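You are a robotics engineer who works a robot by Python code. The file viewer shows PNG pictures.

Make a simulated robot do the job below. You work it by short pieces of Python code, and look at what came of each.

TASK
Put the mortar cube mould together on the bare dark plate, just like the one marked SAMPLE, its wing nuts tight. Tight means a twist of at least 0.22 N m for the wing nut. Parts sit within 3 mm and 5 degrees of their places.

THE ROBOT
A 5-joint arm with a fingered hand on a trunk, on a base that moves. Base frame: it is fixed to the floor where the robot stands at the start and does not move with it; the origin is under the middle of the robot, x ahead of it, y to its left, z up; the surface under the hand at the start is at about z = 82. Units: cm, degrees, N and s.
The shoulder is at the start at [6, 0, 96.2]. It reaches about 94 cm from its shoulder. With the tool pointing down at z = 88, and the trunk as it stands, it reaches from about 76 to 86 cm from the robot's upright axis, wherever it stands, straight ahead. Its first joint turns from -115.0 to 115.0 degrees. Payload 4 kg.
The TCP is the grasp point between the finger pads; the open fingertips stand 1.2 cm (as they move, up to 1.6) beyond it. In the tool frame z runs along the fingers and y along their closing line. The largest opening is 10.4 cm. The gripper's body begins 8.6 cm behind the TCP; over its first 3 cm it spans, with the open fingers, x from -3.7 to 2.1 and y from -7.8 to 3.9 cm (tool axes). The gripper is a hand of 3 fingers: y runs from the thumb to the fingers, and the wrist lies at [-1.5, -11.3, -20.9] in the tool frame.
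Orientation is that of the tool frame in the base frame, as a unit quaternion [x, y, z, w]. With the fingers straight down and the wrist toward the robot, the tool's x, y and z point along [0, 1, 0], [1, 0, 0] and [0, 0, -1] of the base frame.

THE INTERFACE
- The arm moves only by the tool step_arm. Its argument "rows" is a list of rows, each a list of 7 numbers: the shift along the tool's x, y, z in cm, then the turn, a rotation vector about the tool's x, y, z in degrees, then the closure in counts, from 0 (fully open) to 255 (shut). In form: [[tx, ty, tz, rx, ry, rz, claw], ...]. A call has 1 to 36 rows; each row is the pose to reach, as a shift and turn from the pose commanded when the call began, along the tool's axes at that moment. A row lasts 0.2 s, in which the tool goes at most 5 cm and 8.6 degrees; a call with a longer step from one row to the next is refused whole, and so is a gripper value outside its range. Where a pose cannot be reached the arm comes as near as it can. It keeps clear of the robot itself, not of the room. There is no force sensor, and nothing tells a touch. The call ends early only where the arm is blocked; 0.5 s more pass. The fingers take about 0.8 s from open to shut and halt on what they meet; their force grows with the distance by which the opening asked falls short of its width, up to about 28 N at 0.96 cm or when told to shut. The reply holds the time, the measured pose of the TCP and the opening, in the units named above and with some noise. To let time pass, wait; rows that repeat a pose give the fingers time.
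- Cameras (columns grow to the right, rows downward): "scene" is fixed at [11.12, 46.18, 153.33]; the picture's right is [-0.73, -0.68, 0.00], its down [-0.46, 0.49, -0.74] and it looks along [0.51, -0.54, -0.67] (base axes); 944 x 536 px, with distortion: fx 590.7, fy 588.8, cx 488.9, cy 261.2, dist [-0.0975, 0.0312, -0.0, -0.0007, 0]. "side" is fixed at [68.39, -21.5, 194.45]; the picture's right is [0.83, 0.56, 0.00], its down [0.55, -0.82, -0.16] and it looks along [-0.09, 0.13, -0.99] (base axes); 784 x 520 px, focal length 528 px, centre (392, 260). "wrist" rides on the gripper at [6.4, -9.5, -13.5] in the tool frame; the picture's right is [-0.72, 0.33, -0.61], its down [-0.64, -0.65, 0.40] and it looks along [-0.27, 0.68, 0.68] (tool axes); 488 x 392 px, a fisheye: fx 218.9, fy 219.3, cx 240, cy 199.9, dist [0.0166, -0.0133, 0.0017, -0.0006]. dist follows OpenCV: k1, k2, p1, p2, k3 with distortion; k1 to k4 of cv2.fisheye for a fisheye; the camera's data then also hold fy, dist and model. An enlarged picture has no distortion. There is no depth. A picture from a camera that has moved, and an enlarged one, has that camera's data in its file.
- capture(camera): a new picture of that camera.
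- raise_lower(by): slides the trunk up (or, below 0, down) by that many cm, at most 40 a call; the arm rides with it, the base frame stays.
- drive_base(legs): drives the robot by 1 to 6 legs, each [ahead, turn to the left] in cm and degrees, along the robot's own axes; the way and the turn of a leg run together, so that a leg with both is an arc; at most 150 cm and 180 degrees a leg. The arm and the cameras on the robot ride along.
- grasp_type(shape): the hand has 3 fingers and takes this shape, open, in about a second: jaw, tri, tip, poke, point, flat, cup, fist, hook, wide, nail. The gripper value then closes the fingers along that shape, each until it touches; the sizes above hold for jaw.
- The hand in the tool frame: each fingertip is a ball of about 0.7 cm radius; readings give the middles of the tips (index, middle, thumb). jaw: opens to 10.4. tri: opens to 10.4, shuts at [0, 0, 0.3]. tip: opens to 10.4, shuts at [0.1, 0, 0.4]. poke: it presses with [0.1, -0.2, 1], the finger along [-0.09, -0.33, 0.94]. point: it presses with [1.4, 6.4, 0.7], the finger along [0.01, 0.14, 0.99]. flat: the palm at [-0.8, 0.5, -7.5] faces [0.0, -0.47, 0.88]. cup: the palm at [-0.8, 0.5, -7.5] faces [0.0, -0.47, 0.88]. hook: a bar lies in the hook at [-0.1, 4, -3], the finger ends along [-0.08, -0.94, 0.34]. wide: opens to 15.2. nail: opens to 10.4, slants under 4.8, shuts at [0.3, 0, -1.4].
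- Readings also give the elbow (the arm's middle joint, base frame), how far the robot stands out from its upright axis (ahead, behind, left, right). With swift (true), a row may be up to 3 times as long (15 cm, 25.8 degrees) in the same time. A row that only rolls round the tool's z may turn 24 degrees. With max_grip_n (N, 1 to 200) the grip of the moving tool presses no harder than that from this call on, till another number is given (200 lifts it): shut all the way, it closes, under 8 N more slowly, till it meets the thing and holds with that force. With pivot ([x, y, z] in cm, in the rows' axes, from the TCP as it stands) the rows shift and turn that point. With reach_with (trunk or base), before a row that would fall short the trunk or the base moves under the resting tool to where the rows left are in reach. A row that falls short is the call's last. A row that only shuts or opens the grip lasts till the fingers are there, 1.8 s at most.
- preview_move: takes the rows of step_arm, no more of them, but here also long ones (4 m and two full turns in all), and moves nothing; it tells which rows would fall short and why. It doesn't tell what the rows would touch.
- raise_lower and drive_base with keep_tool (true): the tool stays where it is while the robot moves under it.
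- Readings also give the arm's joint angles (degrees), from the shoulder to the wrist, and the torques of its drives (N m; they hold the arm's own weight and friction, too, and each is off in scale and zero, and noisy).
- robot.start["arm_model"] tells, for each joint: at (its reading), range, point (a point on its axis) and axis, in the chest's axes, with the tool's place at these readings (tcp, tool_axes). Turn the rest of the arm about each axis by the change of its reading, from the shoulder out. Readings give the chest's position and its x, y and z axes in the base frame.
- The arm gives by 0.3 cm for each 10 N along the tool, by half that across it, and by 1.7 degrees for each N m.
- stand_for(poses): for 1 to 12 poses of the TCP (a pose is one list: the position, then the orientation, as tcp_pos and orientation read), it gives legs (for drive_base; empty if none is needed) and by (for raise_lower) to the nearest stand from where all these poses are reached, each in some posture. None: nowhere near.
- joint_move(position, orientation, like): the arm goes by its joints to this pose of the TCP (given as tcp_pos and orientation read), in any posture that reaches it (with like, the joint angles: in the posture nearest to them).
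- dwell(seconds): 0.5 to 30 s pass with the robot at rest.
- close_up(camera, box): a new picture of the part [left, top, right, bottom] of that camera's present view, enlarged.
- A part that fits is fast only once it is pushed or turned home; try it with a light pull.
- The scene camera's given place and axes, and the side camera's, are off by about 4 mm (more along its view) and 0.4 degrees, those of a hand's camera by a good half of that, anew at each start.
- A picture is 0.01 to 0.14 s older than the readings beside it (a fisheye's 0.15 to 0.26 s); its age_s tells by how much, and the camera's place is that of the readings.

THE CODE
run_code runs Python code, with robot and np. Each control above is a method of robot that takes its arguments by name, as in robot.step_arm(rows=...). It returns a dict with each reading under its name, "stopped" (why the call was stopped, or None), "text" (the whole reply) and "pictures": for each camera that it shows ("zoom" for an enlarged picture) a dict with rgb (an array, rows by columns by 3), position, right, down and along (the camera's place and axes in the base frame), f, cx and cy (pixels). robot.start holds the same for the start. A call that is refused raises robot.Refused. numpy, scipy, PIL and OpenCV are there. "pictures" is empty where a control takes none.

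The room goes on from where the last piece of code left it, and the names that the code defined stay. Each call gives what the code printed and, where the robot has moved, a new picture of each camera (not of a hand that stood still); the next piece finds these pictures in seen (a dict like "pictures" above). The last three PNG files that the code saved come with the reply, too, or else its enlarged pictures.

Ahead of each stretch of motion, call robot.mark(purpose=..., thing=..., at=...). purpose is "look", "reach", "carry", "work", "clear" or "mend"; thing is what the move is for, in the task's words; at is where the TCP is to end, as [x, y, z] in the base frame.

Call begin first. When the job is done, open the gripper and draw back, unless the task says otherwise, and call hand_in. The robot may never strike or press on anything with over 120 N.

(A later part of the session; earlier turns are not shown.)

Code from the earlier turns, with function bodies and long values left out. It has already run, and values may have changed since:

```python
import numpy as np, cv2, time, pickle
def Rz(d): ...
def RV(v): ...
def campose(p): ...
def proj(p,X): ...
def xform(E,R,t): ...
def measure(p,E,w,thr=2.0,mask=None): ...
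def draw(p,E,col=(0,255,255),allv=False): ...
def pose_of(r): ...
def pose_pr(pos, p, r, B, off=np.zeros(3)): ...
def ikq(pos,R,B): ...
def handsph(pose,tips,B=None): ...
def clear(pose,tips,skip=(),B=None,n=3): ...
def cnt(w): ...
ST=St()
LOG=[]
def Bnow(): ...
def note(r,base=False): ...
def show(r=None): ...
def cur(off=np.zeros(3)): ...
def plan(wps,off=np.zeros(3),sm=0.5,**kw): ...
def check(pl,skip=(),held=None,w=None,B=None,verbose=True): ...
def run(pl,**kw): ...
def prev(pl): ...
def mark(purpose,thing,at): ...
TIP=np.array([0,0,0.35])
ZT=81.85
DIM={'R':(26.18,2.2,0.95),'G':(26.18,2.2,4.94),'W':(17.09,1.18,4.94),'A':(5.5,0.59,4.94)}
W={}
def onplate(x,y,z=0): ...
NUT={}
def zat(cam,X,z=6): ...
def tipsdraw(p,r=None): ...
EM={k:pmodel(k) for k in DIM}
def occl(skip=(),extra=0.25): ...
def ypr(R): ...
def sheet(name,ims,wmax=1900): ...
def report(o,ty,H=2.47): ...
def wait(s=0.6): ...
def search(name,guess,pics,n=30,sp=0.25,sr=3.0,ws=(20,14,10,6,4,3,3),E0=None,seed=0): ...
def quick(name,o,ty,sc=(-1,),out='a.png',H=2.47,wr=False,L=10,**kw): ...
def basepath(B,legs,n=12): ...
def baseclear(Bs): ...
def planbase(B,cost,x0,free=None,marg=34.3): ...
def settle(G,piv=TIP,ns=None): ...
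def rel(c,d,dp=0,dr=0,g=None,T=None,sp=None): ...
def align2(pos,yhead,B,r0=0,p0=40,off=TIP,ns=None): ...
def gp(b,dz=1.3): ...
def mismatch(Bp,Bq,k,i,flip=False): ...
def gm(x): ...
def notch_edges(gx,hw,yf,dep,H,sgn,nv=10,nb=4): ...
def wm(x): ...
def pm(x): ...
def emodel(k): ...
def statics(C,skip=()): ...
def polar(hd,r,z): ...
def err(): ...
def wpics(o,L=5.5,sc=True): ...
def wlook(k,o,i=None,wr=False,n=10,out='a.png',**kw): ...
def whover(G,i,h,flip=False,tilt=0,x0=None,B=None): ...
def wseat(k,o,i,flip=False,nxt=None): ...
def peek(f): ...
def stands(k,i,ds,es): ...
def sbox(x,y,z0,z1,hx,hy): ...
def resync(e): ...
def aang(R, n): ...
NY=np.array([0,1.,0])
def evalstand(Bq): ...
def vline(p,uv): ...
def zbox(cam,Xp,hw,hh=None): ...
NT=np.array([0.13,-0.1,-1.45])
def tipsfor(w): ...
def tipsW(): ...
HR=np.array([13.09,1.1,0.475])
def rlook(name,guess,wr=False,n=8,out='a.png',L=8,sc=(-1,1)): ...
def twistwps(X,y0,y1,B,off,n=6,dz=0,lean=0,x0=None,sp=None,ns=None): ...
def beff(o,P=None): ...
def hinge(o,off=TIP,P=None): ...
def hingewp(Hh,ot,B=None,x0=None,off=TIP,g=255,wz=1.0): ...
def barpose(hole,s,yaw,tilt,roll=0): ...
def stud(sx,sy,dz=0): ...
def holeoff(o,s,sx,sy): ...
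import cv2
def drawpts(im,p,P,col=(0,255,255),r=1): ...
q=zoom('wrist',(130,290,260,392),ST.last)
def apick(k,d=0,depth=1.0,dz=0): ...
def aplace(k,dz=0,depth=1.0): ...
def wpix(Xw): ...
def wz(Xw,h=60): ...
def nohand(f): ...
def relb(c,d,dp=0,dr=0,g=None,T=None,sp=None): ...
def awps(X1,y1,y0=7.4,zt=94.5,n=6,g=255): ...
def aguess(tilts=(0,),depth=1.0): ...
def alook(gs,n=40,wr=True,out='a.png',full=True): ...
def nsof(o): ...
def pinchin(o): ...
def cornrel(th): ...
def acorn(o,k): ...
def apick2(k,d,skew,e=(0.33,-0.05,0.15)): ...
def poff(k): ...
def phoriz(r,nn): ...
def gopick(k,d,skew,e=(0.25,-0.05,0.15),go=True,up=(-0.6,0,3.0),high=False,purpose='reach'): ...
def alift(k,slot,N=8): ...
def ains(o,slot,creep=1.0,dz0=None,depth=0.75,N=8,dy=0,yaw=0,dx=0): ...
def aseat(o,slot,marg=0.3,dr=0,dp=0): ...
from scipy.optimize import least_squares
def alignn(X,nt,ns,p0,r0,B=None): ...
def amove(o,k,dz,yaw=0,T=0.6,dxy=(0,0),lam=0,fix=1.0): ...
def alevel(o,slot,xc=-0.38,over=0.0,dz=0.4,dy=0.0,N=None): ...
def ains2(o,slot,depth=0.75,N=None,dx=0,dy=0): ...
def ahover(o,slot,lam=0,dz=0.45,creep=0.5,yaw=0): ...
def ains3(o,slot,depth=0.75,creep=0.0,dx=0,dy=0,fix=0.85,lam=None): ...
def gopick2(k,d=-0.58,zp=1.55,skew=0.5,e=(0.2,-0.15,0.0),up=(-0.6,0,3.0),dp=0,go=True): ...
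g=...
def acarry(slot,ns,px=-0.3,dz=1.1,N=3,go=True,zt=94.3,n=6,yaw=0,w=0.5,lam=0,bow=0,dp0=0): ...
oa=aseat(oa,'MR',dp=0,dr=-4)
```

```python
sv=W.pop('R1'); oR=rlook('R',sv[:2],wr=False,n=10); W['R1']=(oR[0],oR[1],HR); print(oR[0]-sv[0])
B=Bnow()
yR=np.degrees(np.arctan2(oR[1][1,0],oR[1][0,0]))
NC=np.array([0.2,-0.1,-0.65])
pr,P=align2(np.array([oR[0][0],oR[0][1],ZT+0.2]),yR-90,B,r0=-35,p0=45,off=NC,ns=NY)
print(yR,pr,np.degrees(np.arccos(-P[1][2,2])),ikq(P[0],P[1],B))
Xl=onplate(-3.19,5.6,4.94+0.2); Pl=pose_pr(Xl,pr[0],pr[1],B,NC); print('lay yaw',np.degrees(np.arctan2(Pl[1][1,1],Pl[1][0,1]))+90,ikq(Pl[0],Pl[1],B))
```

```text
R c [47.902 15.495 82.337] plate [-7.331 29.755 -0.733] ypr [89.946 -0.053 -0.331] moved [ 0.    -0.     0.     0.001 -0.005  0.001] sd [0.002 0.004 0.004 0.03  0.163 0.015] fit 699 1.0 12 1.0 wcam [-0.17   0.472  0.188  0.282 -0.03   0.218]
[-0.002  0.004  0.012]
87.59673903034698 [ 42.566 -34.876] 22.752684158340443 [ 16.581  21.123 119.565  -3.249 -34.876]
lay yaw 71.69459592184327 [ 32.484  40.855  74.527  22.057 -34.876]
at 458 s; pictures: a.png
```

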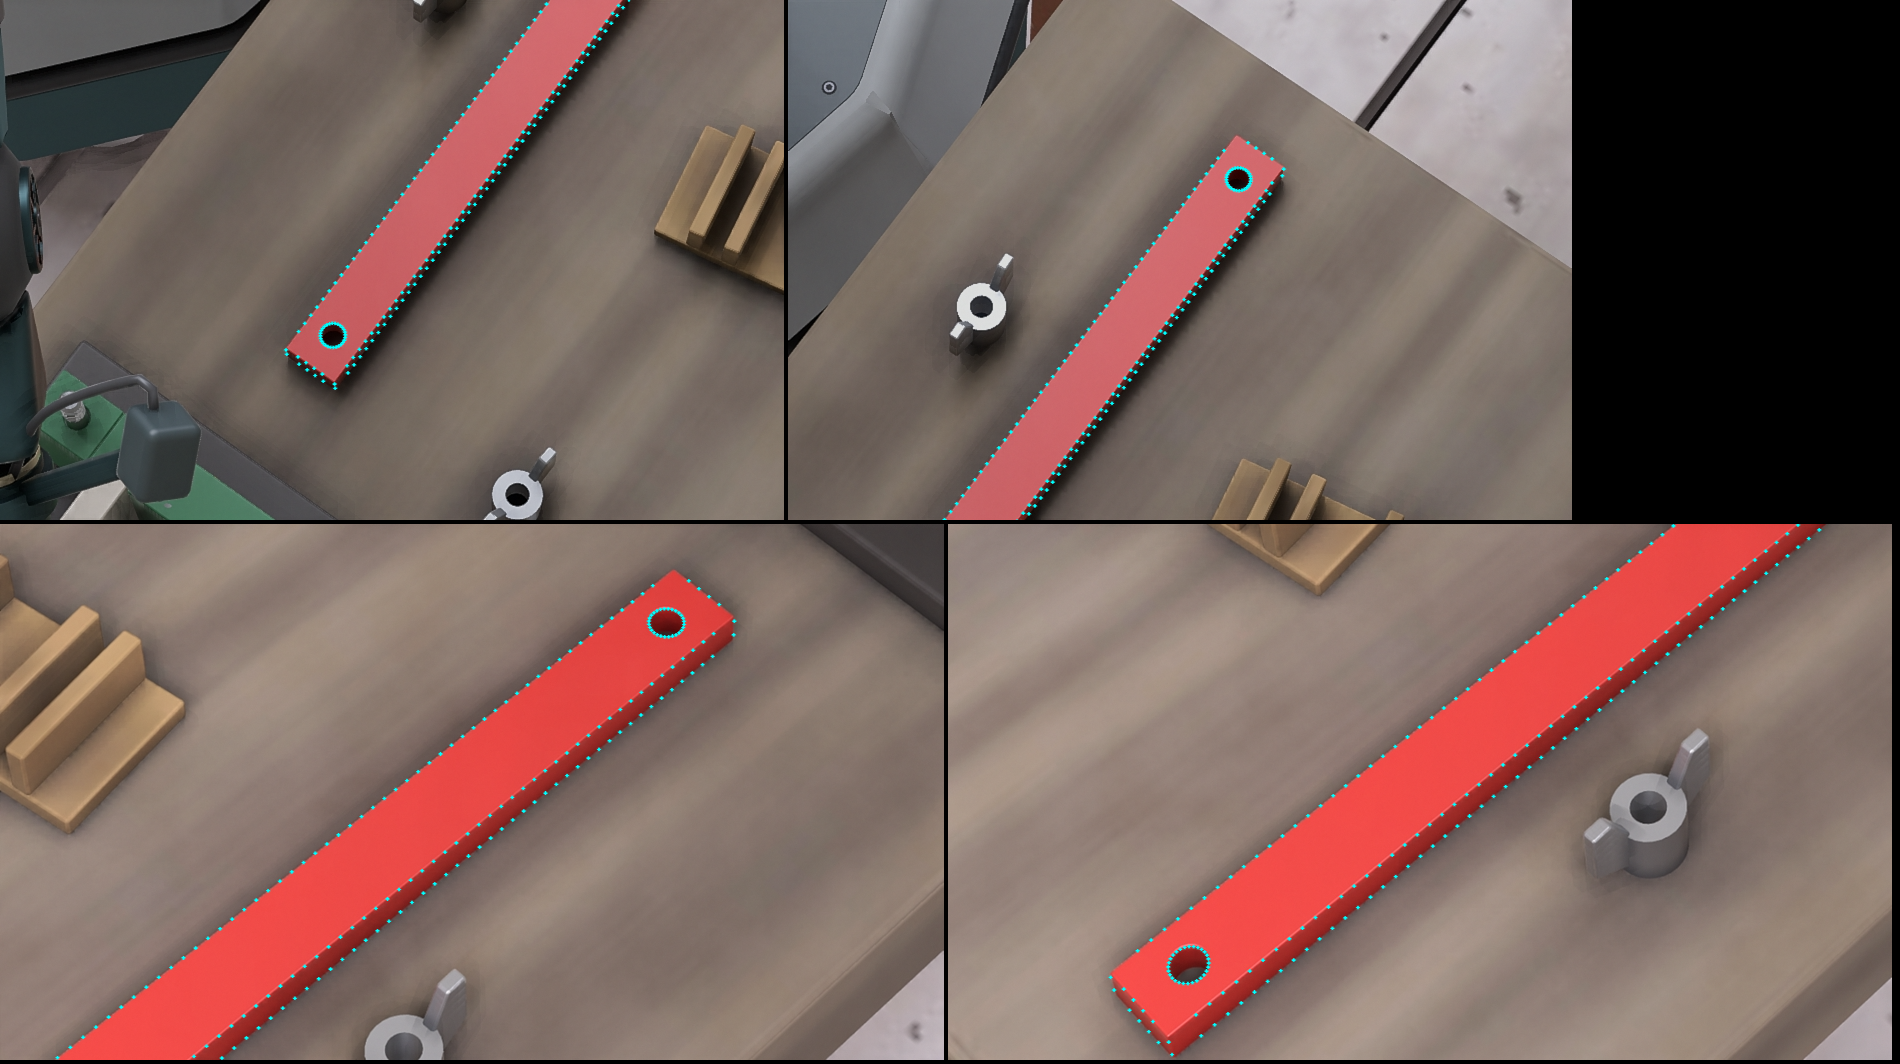

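```python
c=cur(TIP)
Xr=np.array([oR[0][0]+0.15,oR[0][1]-0.08,ZT+7.5])
Ph=pose_pr(Xr,pr[0],pr[1],B,NC); XhT=Ph[0]+Ph[1]@TIP
wps=[rel(c,(-0.2,0,1.0),sp=0.5), rel(c,(-0.6,0.5,4.2)),[51,-1,93.8,45,12,None],[XhT[0]+0.3,XhT[1]-1.5,XhT[2]+1.2,pr[0],pr[1],None],[*XhT,pr[0],pr[1],None,0.7]]
pl=plan(wps,off=TIP,om=40); check(pl)
mark('reach','second red clamp bar',[47.9,15.3,82.0])
run(pl)
r=robot.grasp_type(shape='nail'); note(r); ST.g=0; show()
print(cur(NC), tipsW())
for z in (3.0,1.0,0.0):
    P=pose_pr(np.array([Xr[0]-0.15,Xr[1],ZT+z]),pr[0],pr[1],B,NC); print(z,clear(P,tipsfor(3.3),skip=('table',)))
```

```text
rows 19 joint margin 30.9 q_end [ 16.577  13.342 116.053   8.043 -34.876] hand [(0.51, 'aMR', 0), (0.64, 'WC', 0), (0.83, 'aNR', 0), (1.08, 'R2', 0), (2.92, 'aML', 2)] held []
t 462.5 tcp [47.8  14.99 89.06] err [-0.334  0.015  0.232] [-0.163  0.303  0.19 ] w 2.04 q [ 16.6  12.8 116.3   8.7 -35.3] tq [  0.17 -13.2   -7.31  -0.64   0.13] B [ -4.639  43.866  96.16  -12.996] tips [[-0.11, 1.77, 0.4], [-0.9, -0.34, -4.63], [0.03, -1.76, 0.3]]
t 463.4 tcp [47.81 15.   89.07] err [-0.324  0.025  0.242] [-0.163  0.303  0.19 ] w 9.91 q [ 16.6  12.8 116.2   8.8 -35.3] tq [  0.3  -12.88  -7.36  -0.76   0.08] B [ -4.639  43.866  96.16  -12.996] tips [[0.08, 5.56, 0.27], [-0.9, -0.34, -4.63], [0.06, -5.89, 0.2]]
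[ 48.052  15.415  89.35   42.566 -34.876] [[53.363 14.754 88.761]
 [47.532 15.986 93.687]
 [41.923 15.204 88.893]]
3.0 [(0.52, 'n1'), (2.32, 'R1'), (2.68, 'rack')]
1.0 [(-1.12, 'n1'), (0.74, 'R1'), (1.54, 'rack')]
0.0 [(-1.67, 'n1'), (0.49, 'R1'), (0.93, 'rack')]
at 463 s; pictures: scene, wrist, side
```

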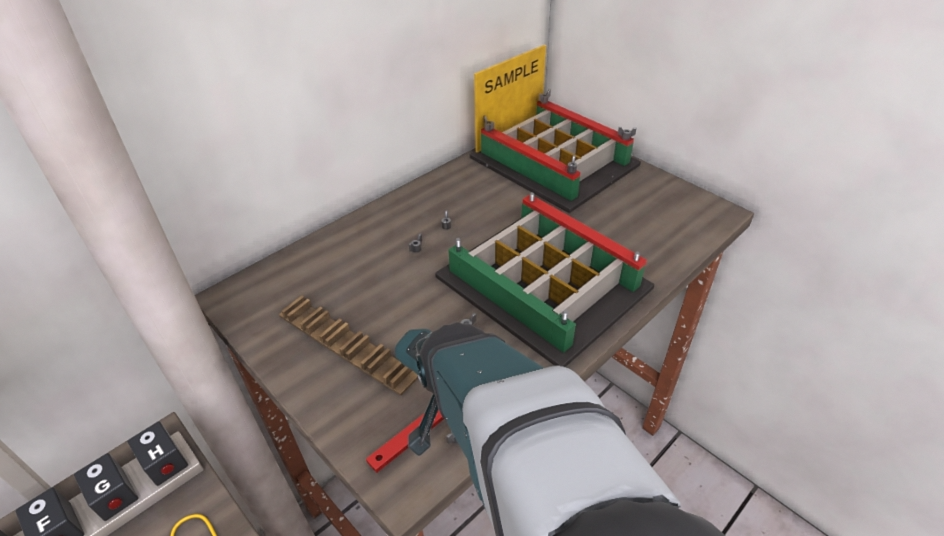

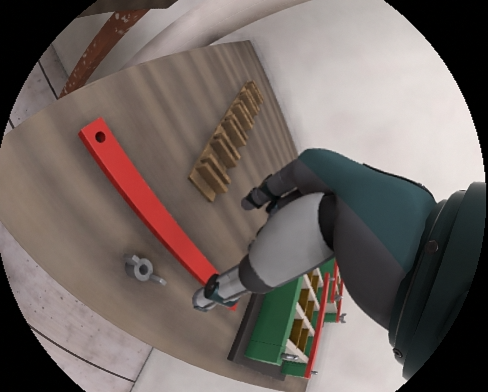

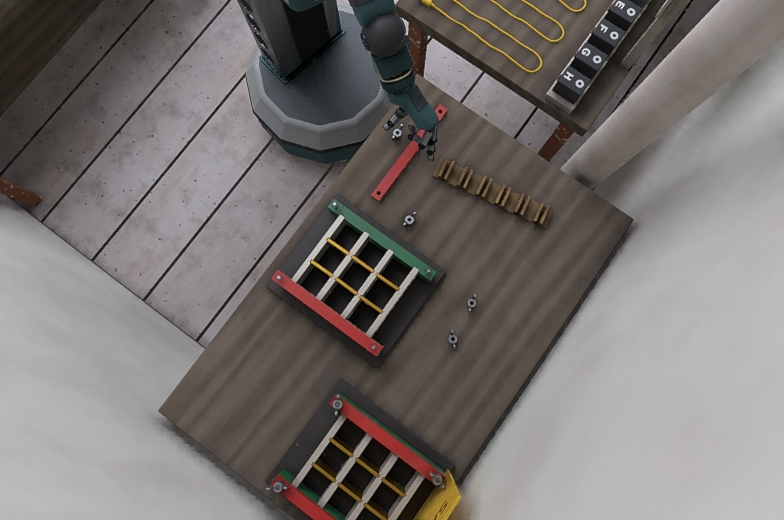

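```python
print(NUT, W['n1'])
Xn=np.array([43.29,17.46,ZT+1.3])
pa=zat('side',Xn,6); pb=wz(Xn,35)
pn3=zat('scene',[77.18,-5.37,ZT+1.3],6); pn2=zat('side',[56.42,2.42,ZT+1.3],6)
ps=zat('scene',stud(-1,-1),6)
def crop(p,X,h=110,s=3):
    u,v=proj(p,np.array([X]))[0]; u=int(u); v=int(v)
    im=p['rgb'][max(v-h,0):v+h,max(u-h,0):u+h]
    return cv2.resize(im,None,fx=s,fy=s,interpolation=cv2.INTER_CUBIC)
sheet('a.png',[crop(pa,Xn,80,3),pb['rgb'],crop(pn3,[77.18,-5.37,ZT+1.3],80,3),crop(ps,stud(-1,-1),80,3)])
print(EM['R'].shape); print(EM['R'][:3]); print(EM['R'][-3:]); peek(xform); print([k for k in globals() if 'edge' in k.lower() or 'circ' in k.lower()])
```

```text
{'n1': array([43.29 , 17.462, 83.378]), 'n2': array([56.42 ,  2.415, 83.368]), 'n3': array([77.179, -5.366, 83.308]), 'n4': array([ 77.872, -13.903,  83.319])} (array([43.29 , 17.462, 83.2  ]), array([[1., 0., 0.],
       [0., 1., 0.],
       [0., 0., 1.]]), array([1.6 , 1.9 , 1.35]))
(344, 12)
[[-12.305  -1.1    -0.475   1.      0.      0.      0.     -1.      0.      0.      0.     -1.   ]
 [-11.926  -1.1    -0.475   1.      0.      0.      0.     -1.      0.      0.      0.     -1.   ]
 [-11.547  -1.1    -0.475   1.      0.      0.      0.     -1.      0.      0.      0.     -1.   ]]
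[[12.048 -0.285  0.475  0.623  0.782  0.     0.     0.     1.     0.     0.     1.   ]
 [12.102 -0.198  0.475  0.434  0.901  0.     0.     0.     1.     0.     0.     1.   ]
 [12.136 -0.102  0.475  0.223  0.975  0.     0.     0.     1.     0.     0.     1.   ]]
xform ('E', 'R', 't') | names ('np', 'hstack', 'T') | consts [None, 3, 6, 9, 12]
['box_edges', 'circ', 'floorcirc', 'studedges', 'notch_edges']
at 463 s; pictures: a.png
```

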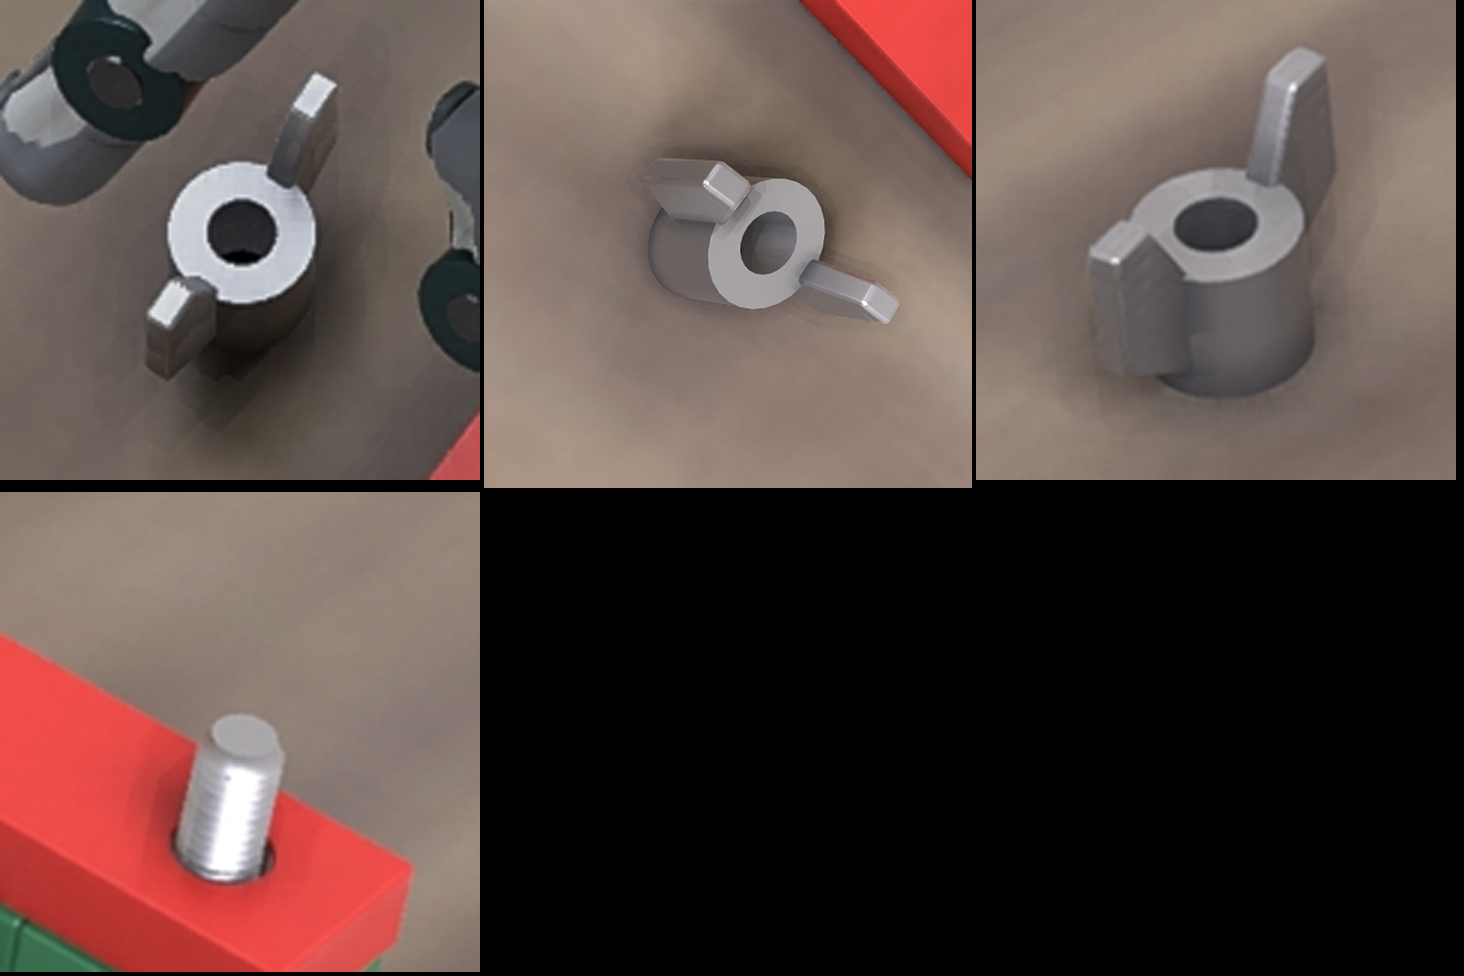

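```python
def nutmodel(Rh=0.88,Hh=1.52,rh=0.42,ro=1.76,ri=1.3,zt=2.62,zb=1.25,z0=0.45,t=0.17,rin=0.72):
    E=[]
    for a in np.arange(0,360,10):
        c_,s_=np.cos(np.radians(a)),np.sin(np.radians(a))
        if abs(s_)>0.25:
            E.append([Rh*c_,Rh*s_,Hh,-s_,c_,0,0,0,1,c_,s_,0])
            E.append([Rh*c_,Rh*s_,0,-s_,c_,0,c_,s_,-0.3,c_,s_,-0.3])
    for a in np.arange(0,360,15):
        c_,s_=np.cos(np.radians(a)),np.sin(np.radians(a)); E.append([rh*c_,rh*s_,Hh,-s_,c_,0,0,0,1,0,0,1])
    poly=[(Rh,z0),(ro,zb),(ro,zt),(ri,zt),(rin,Hh)]
    for sx in (1,-1):
        for (a,b) in zip(poly[:-1],poly[1:]):
            a=np.array([sx*a[0],0,a[1]]); b=np.array([sx*b[0],0,b[1]]); L=np.linalg.norm(b-a); tg=(b-a)/L
            nn=np.array([tg[2],0,-tg[0]])*sx
            for sy in (1,-1):
                for u in np.linspace(0.15,0.85,max(3,int(L/0.16))):
                    p_=a+(b-a)*u+[0,sy*t,0]; E.append([*p_,*tg,0,sy,0,*nn])
        for (r_,z_,n1,n2) in ((ro,zt,(sx,0,0),(0,0,1)),(ri,zt,(0,0,1),(-sx*0.88,0,0.47))):
            for y_ in (-0.06,0.06): E.append([sx*r_,y_,z_,0,1,0,*n1,*n2])
    return np.array(E,float)
EM['N']=nutmodel(); DIM['N']=(3.5,1.76,2.6)
NP={}
def nfit(k,X,yaws,pics,n=60):
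    sv=W.pop(k,None)
    g=search('N',[(np.array([X[0],X[1],ZT]),Rz(y)) for y in yaws],pics,n=n,sp=0.1,sr=1.5,ws=(8,6,4,3,3))
    if sv is not None: W[k]=sv
    print(k,np.round(g[0],3),np.round(ypr(g[1]),1)); return g
ims=[]
for k in ('n3','n4','n2'):
    X=NUT[k]; ps_=[zat('side',X,6)]+([zat('scene',X,6)] if k!='n2' else [])
    g=nfit(k,X,range(0,180,10),ps_,n=90); NP[k]=g
    for p_ in ps_:
        q=dict(p_); q['rgb']=draw(p_,xform(EM['N'],g[1],g[0])); ims.append(crop(q,X,70,3))
g=nfit('n1',NUT['n1'],(90,95,100),[pa]); NP['n1']=g
q=dict(pa); q['rgb']=draw(pa,xform(EM['N'],g[1],g[0])); ims.append(crop(q,NUT['n1'],70,3))
g2_=nfit('n1',NUT['n1'],(90,95,100),[pb]); ims.append(draw(pb,xform(EM['N'],g2_[1],g2_[0])))
sheet('a.png',ims)
```

```text
n3 [77.269 -5.403 81.871] [101.2   2.4  -3.3]
Traceback (most recent call last):
  File "code198", line 33, in <module>
    q=dict(p_); q['rgb']=draw(p_,xform(EM['N'],g[1],g[0])); ims.append(crop(q,X,70,3))
                                                                       ~~~~^^^^^^^^^^
  File "code197", line 8, in crop
    im=p['rgb'][max(v-h,0):v+h,max(u-h,0):u+h]
       ~~~~~~~~^^^^^^^^^^^^^^^^^^^^^^^^^^^^^^^
KeyError: (slice(190, 330, None), slice(321, 461, None))
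at 463 s; pictures: 1170_zoom.png, 1171_zoom.png
```

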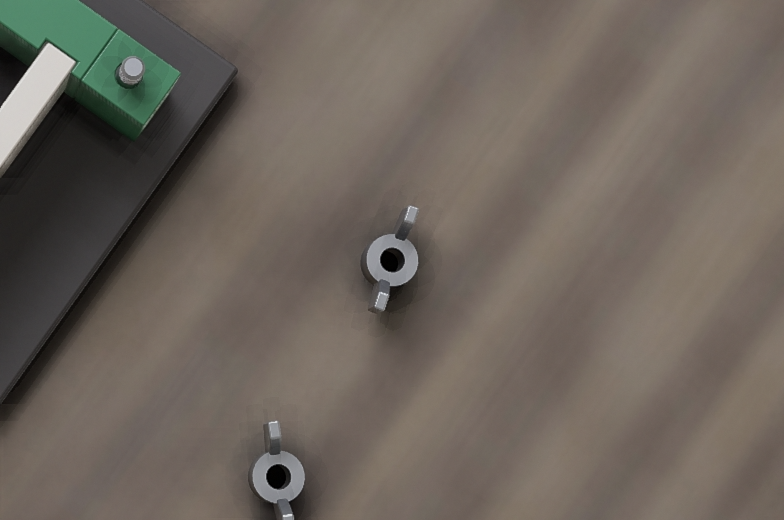

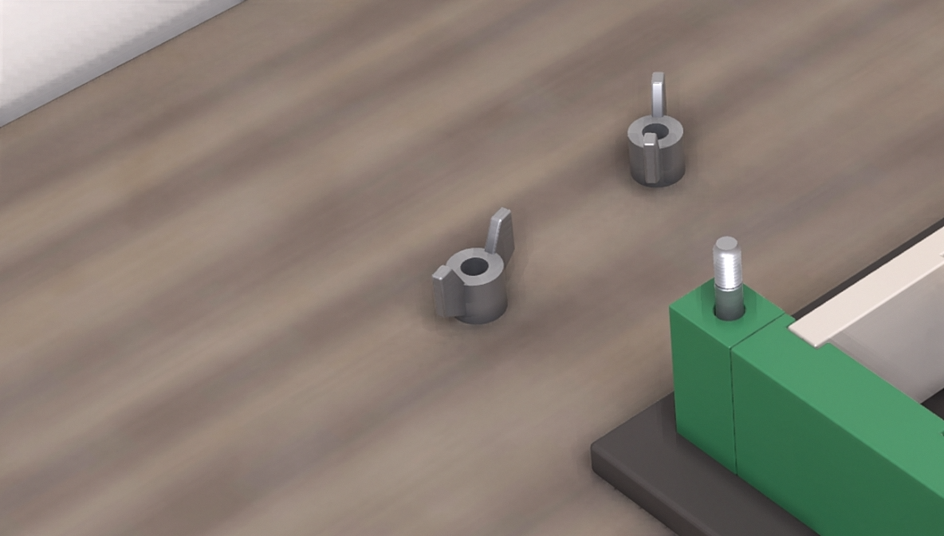

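```python
def over(p,X,E=None,h=70,s=4,col=(0,255,255),pts=None):
    u,v=proj(p,np.array([X],float))[0]; H_,W_=p['rgb'].shape[:2]
    u0=int(min(max(u-h,0),max(W_-2*h,0))); v0=int(min(max(v-h,0),max(H_-2*h,0)))
    im=cv2.resize(p['rgb'][v0:v0+2*h,u0:u0+2*h],None,fx=s,fy=s,interpolation=cv2.INTER_CUBIC).copy()
    L=[]
    if E is not None:
        C=campose(p)[0]; d=C-E[:,:3]
        vis=np.maximum((d*E[:,6:9]).sum(1),(d*E[:,9:12]).sum(1))>0
        L.append((E[vis,:3],col))
    if pts is not None: L.append((np.array(pts,float),(255,0,255)))
    for P_,c_ in L:
        for a,b in proj(p,P_):
            cv2.circle(im,(int(round(((a-u0+0.5)*s-0.5)*16)),int(round(((b-v0+0.5)*s-0.5)*16))),24,c_,-1,cv2.LINE_AA,4)
    return im
ims=[]; NPIC={}
for k in ('n3','n4'):
    X=NUT[k]; ps_=[zat('side',X,6),zat('scene',X,6)]; NPIC[k]=ps_
    g=nfit(k,X,range(0,180,10),ps_,n=90); NP[k]=g
    for p_ in ps_: ims.append(over(p_,X,xform(EM['N'],g[1],g[0])))
g=nfit('n1',NUT['n1'],(90,95,100),[pa]); NP['n1']=g
ims.append(over(pa,NUT['n1'],xform(EM['N'],g[1],g[0])))
g2_=nfit('n1',NUT['n1'],(90,95,100),[pb]); ims.append(over(pb,NUT['n1'],xform(EM['N'],g2_[1],g2_[0]),h=140,s=2))
sheet('a.png',ims)
```

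```text
n3 [77.268 -5.402 81.87 ] [101.3   2.4  -3.3]
n4 [ 77.922 -13.974  81.867] [131.3   2.1   0.6]
n1 [44.014 16.393 85.134] [89.1 -2.7  0.5]
n1 [43.393 17.29  82.386] [87.9  1.4 -0.6]
at 463 s; pictures: a.png
```

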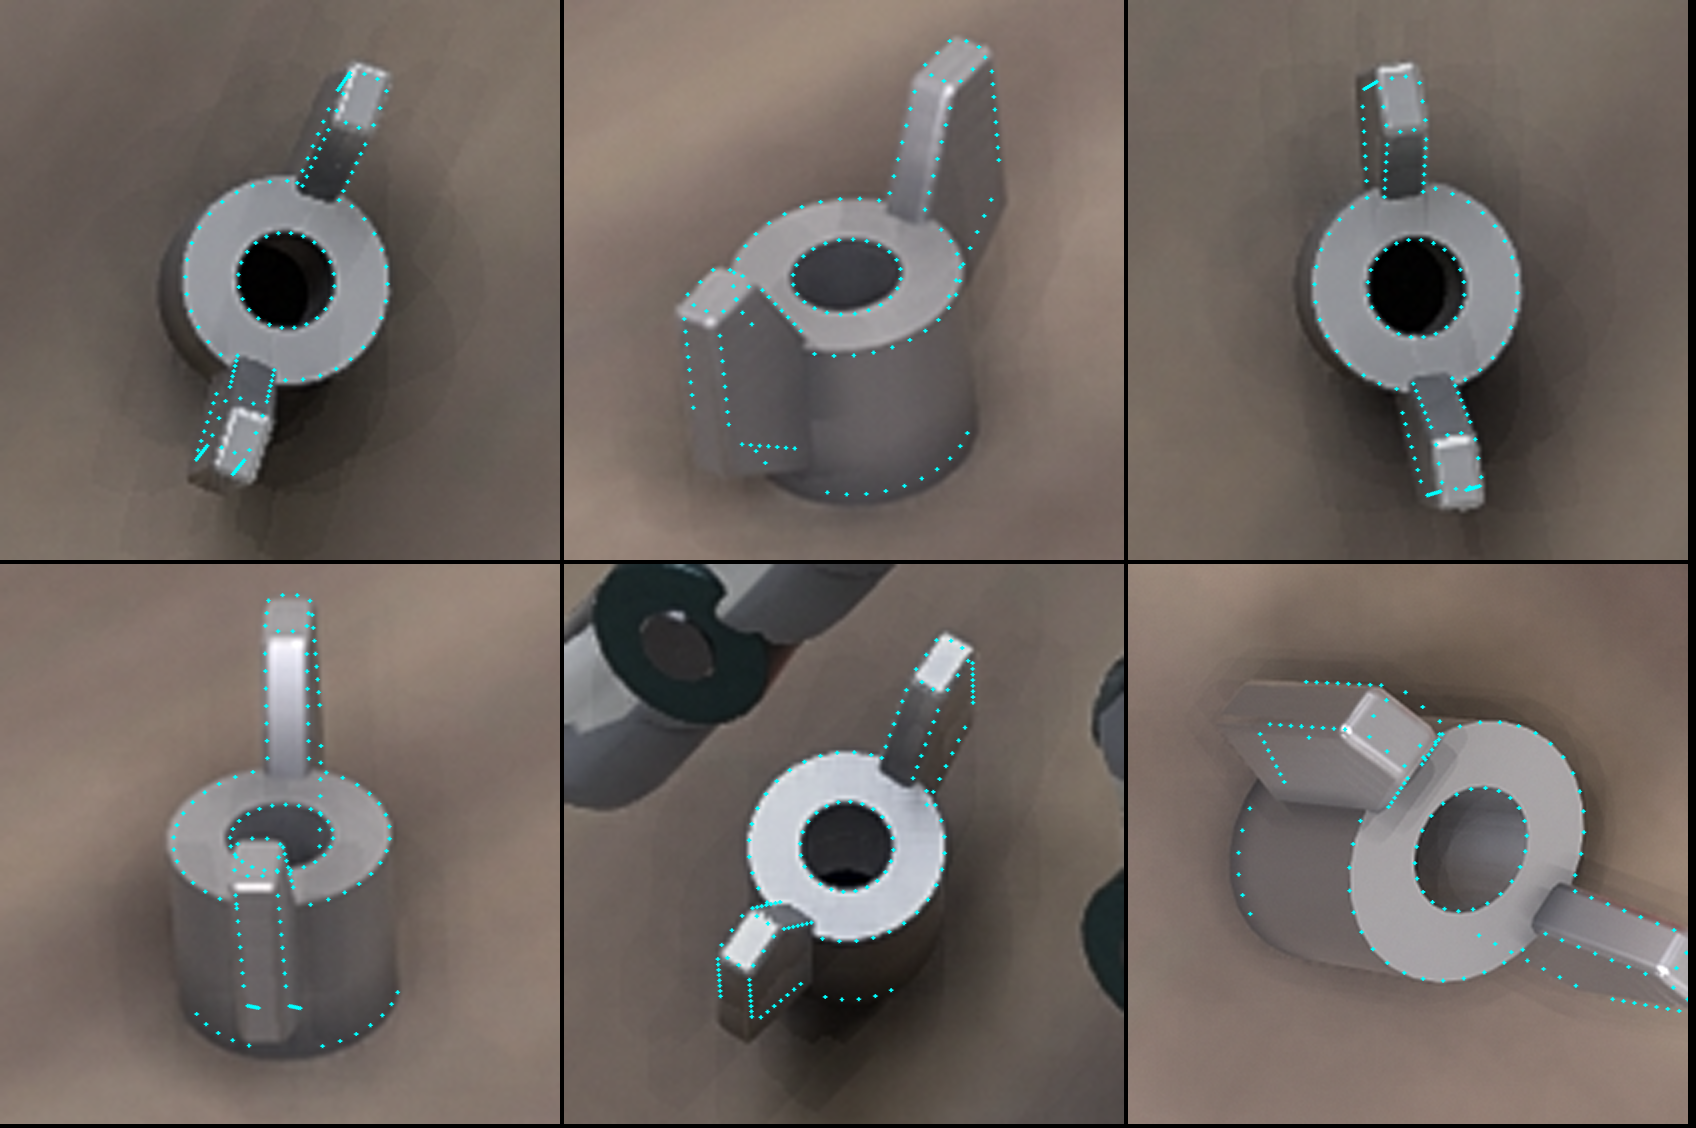

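```python
g=NP['n3']; m_=measure(NPIC['n3'][0],xform(EM['N'],g[1],g[0]),4)
print(type(m_),[getattr(x,'shape',x) for x in m_]); print([np.round(np.array(x)[:3],2) for x in m_])
```

```text
<class 'tuple'> [(116,), (116, 2), (116, 2)]
[array([0, 2, 4]), array([[392.36, 233.55],
       [387.79, 233.84],
       [383.37, 234.91]]), array([[ 0.03, -1.  ],
       [-0.14, -0.99],
       [-0.31, -0.95]])]
at 463 s; pictures: none, as the robot has not moved
```

```python
print(type(occl()))
def npose(x): return np.array(x[:3]), RV(np.array([x[3],x[4],0]))@Rz(x[5])
print(RV(np.array([10.,0,0])))
def nutfit(x0,pics,sig=(1,1,1,5,5,30),ws=(6,4,3,3),mk=None,E0=None,ret=False):
    E0=EM['N'] if E0 is None else E0
    x=np.array(x0,float); x0=x.copy(); sig=np.array(sig,float)
    for w in ws:
        c,R=npose(x); E=xform(E0,R,c); M=[]
        for p in pics:
            sc=max(1.0,p['f']/np.linalg.norm(campose(p)[0]-c)/32)
            i,q,n=measure(p,E,int(w*sc+0.5),2.0,mk); M.append((p,i,q,n,sc))
        def f(y):
            c,R=npose(y); r=[]
            for p,i,q,n,sc in M:
                if len(i): r.append(((proj(p,E0[i,:3]@R.T+c)-q)*n).sum(1)/sc)
            return np.concatenate(r+[(y-x0)/sig*1.0]) if r else (y-x0)/sig
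        s=least_squares(f,x,loss='cauchy',f_scale=0.6,x_scale=[.1,.1,.1,3,3,3],max_nfev=15); x=s.x
    r=s.fun[:-6]; score=np.exp(-0.5*(r/0.7)**2).sum()
    return (x,score,len(r)) if ret else x
best=None
def tot(par):
    E0=nutmodel(*par); t=0
    for k,x0 in (('n3',[77.25,-5.39,ZT,0,0,101]),('n4',[77.9,-13.95,ZT,0,0,131])):
        x,sc,n=nutfit(x0,NPIC[k],sig=(1,1,0.05,0.1,0.1,30),ws=(4,3),E0=E0,ret=True); t+=sc/len(E0)
    return t
par=np.array([0.89,1.58,0.42,1.88,1.33,2.68,1.0,0.3,0.18,0.75]); b=tot(par); print(b)
for it in range(2):
    for j in range(len(par)):
        for d in ((0.02,-0.02) if j in (0,2,8) else (0.05,-0.05)):
            while True:
                p2=par.copy(); p2[j]+=d/(it+1); t=tot(p2)
                if t>b+1e-4: par,b=p2,t
                else: break
print(np.round(par,3),b)
EM['N']=nutmodel(*par); NPAR=par
NX={}; ims=[]
for k,x0,ps_ in (('n3',[77.25,-5.39,ZT,0,0,101],NPIC['n3']),('n4',[77.9,-13.95,ZT,0,0,131],NPIC['n4']),('n1',[43.29,17.46,ZT,0,0,89],[pa])):
    x,sc,n=nutfit(x0,ps_,sig=(1,1,0.05 if len(ps_)>1 else 0.003,0.1,0.1,30),ret=True); NX[k]=x; print(k,np.round(x,3),sc,n)
    c_,R_=npose(x)
    for p_ in ps_: ims.append(over(p_,c_+[0,0,1.3],xform(EM['N'],R_,c_)))
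c_,R_=npose(NX['n1']); ims.append(over(pb,NUT['n1'],xform(EM['N'],R_,c_),h=140,s=2))
sheet('a.png',ims)
```

```text
<class 'function'>
[[ 1.     0.     0.   ]
 [ 0.     0.985 -0.174]
 [ 0.     0.174  0.985]]
1.9588995935911497
[0.9  1.68 0.42 1.88 1.33 2.68 1.   0.25 0.18 0.8 ] 2.161940774090276
n3 [ 77.19   -5.358  81.73    0.004  -0.774 103.515] 226.06161320749516 283
n4 [ 77.896 -13.905  81.739  -0.01   -0.004 131.708] 204.6300688045735 281
n1 [43.305 17.428 81.85  -0.     0.006 90.35 ] 113.00423264127701 148
at 463 s; pictures: a.png
```

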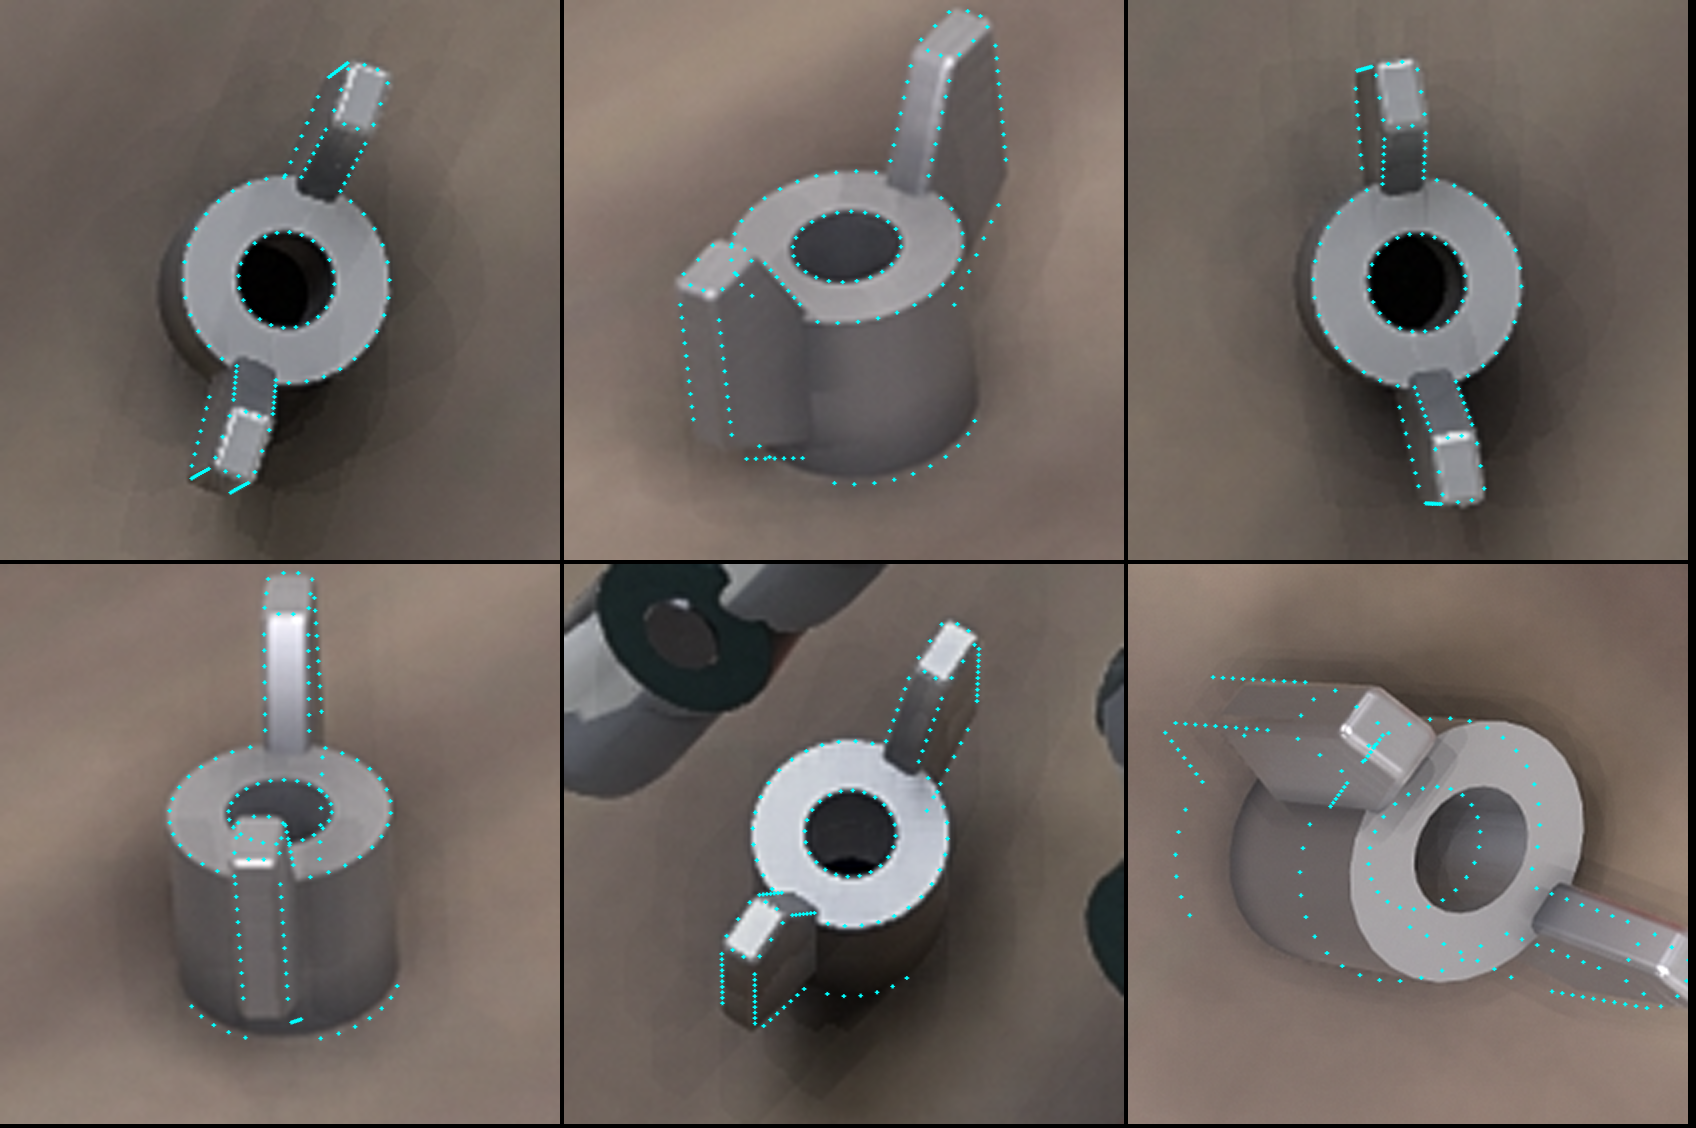

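```python
NPAR=np.array([0.9,1.57,0.42,1.88,1.33,2.57,0.93,0.28,0.18,0.8]); EM['N']=nutmodel(*NPAR)
NX['n1']=nutfit(NX['n1'],[pa],sig=(1,1,0.003,0.1,0.1,30)); print(NX['n1'])
def nutbox(x): 
    c_,R_=npose(x); return (c_+[0,0,1.3],R_,np.array([1.9,0.9,1.3]))
for k in NX: W[k]=nutbox(NX[k])
Xn=np.array([NX['n1'][0],NX['n1'][1],ZT+1.25])
prn=np.array([phoriz(-8,NY),-8.0]); print(prn)
Xh=Xn+np.array([0.25,0.05,2.4])
c=cur(NT); g3=cnt(3.0)
wps=[[Xh[0]+0.8,Xh[1]-0.3,Xh[2]+2.2,prn[0],prn[1]-3,g3,-1.0],[*Xh,prn[0],prn[1],g3,0.4]]
pl=plan(wps,off=NT); check(pl); prev(pl)
P=pose_pr(Xn,prn[0],prn[1],Bnow(),NT); print(clear(P,tipsfor(3.0)),ikq(P[0],P[1],Bnow()),np.degrees(np.arctan2(P[1][1,1],P[1][0,1])))
P=pose_pr(stud(-1,-1,1.3),prn[0],prn[1],Bnow(),NT); print(clear(P,tipsfor(1.8)),ikq(P[0],P[1],Bnow()),ikq(P[0]+[0,0,4],P[1],Bnow()))
```

```text
[43.28  17.468 81.85   0.005  0.012 90.296]
[37.269 -8.   ]
rows 10 joint margin 22.6 q_end [ 19.007  12.631 124.443   5.663  -8.   ] hand [(0.6, 'n1', 9), (2.23, 'R1', 9), (2.89, 'table', 9), (3.96, 'rack', 0)] held []
every row is in reach
[(-0.49, 'n1'), (0.0, 'R1'), (0.49, 'table')] [ 19.211  15.363 125.75    1.624  -8.   ] -25.82370282318773
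[(0.91, 'sNR'), (2.0, 'R2'), (3.03, 'G2')] [46.17  57.282 38.842 46.612 -8.   ] [46.17  58.392 30.329 54.016 -8.   ]
at 463 s; pictures: scene, wrist, side
```

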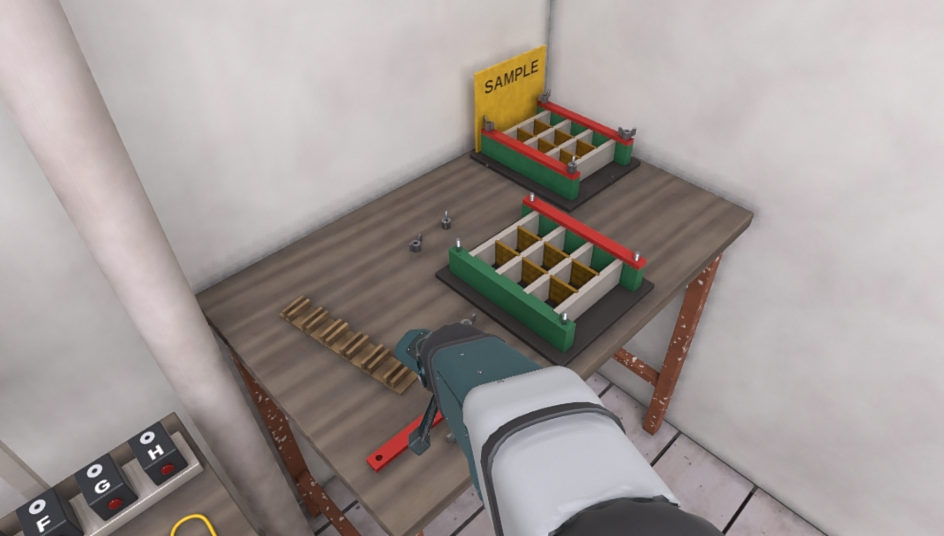

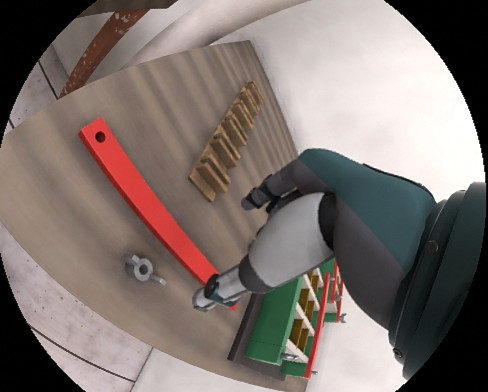

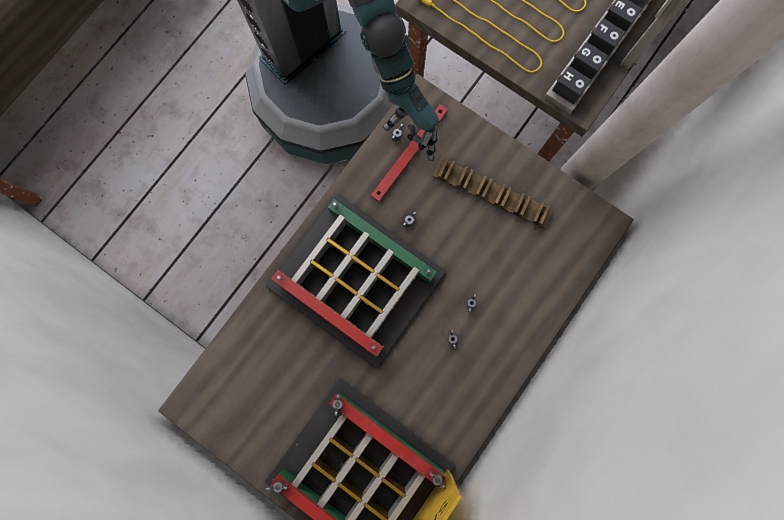

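```python
mark('reach','wing nut',list(Xn))
run(pl)
pa=zat('side',Xn+[0,0,1.5],6); pb=wz(Xn+[0,0,1.0],50); pc=zat('scene',Xn+[0,0,1.5],6)
print(tipsW(), tipsW()[[0,2]].mean(0)-Xn)
sheet('a.png',[tipsdraw(pa),pb,pc])
```

```text
t 465.9 tcp [43.27 17.25 84.23] err [-0.241  0.002  0.164] [-0.466  0.442  0.509] w 3.05 q [ 19.1  12.1 124.5   6.5  -8.8] tq [  0.39 -12.29  -6.85  -0.65   0.05] B [ -4.639  43.866  96.161 -12.996] tips [[0.18, 2.05, -1.39], [-0.89, -0.45, -4.91], [0.17, -2.28, -1.54]]
[[45.263 16.66  85.59 ]
 [42.7   17.053 89.204]
 [41.344 18.501 85.755]] [0.024 0.112 2.572]
at 466 s; pictures: scene, wrist, side, a.png
```

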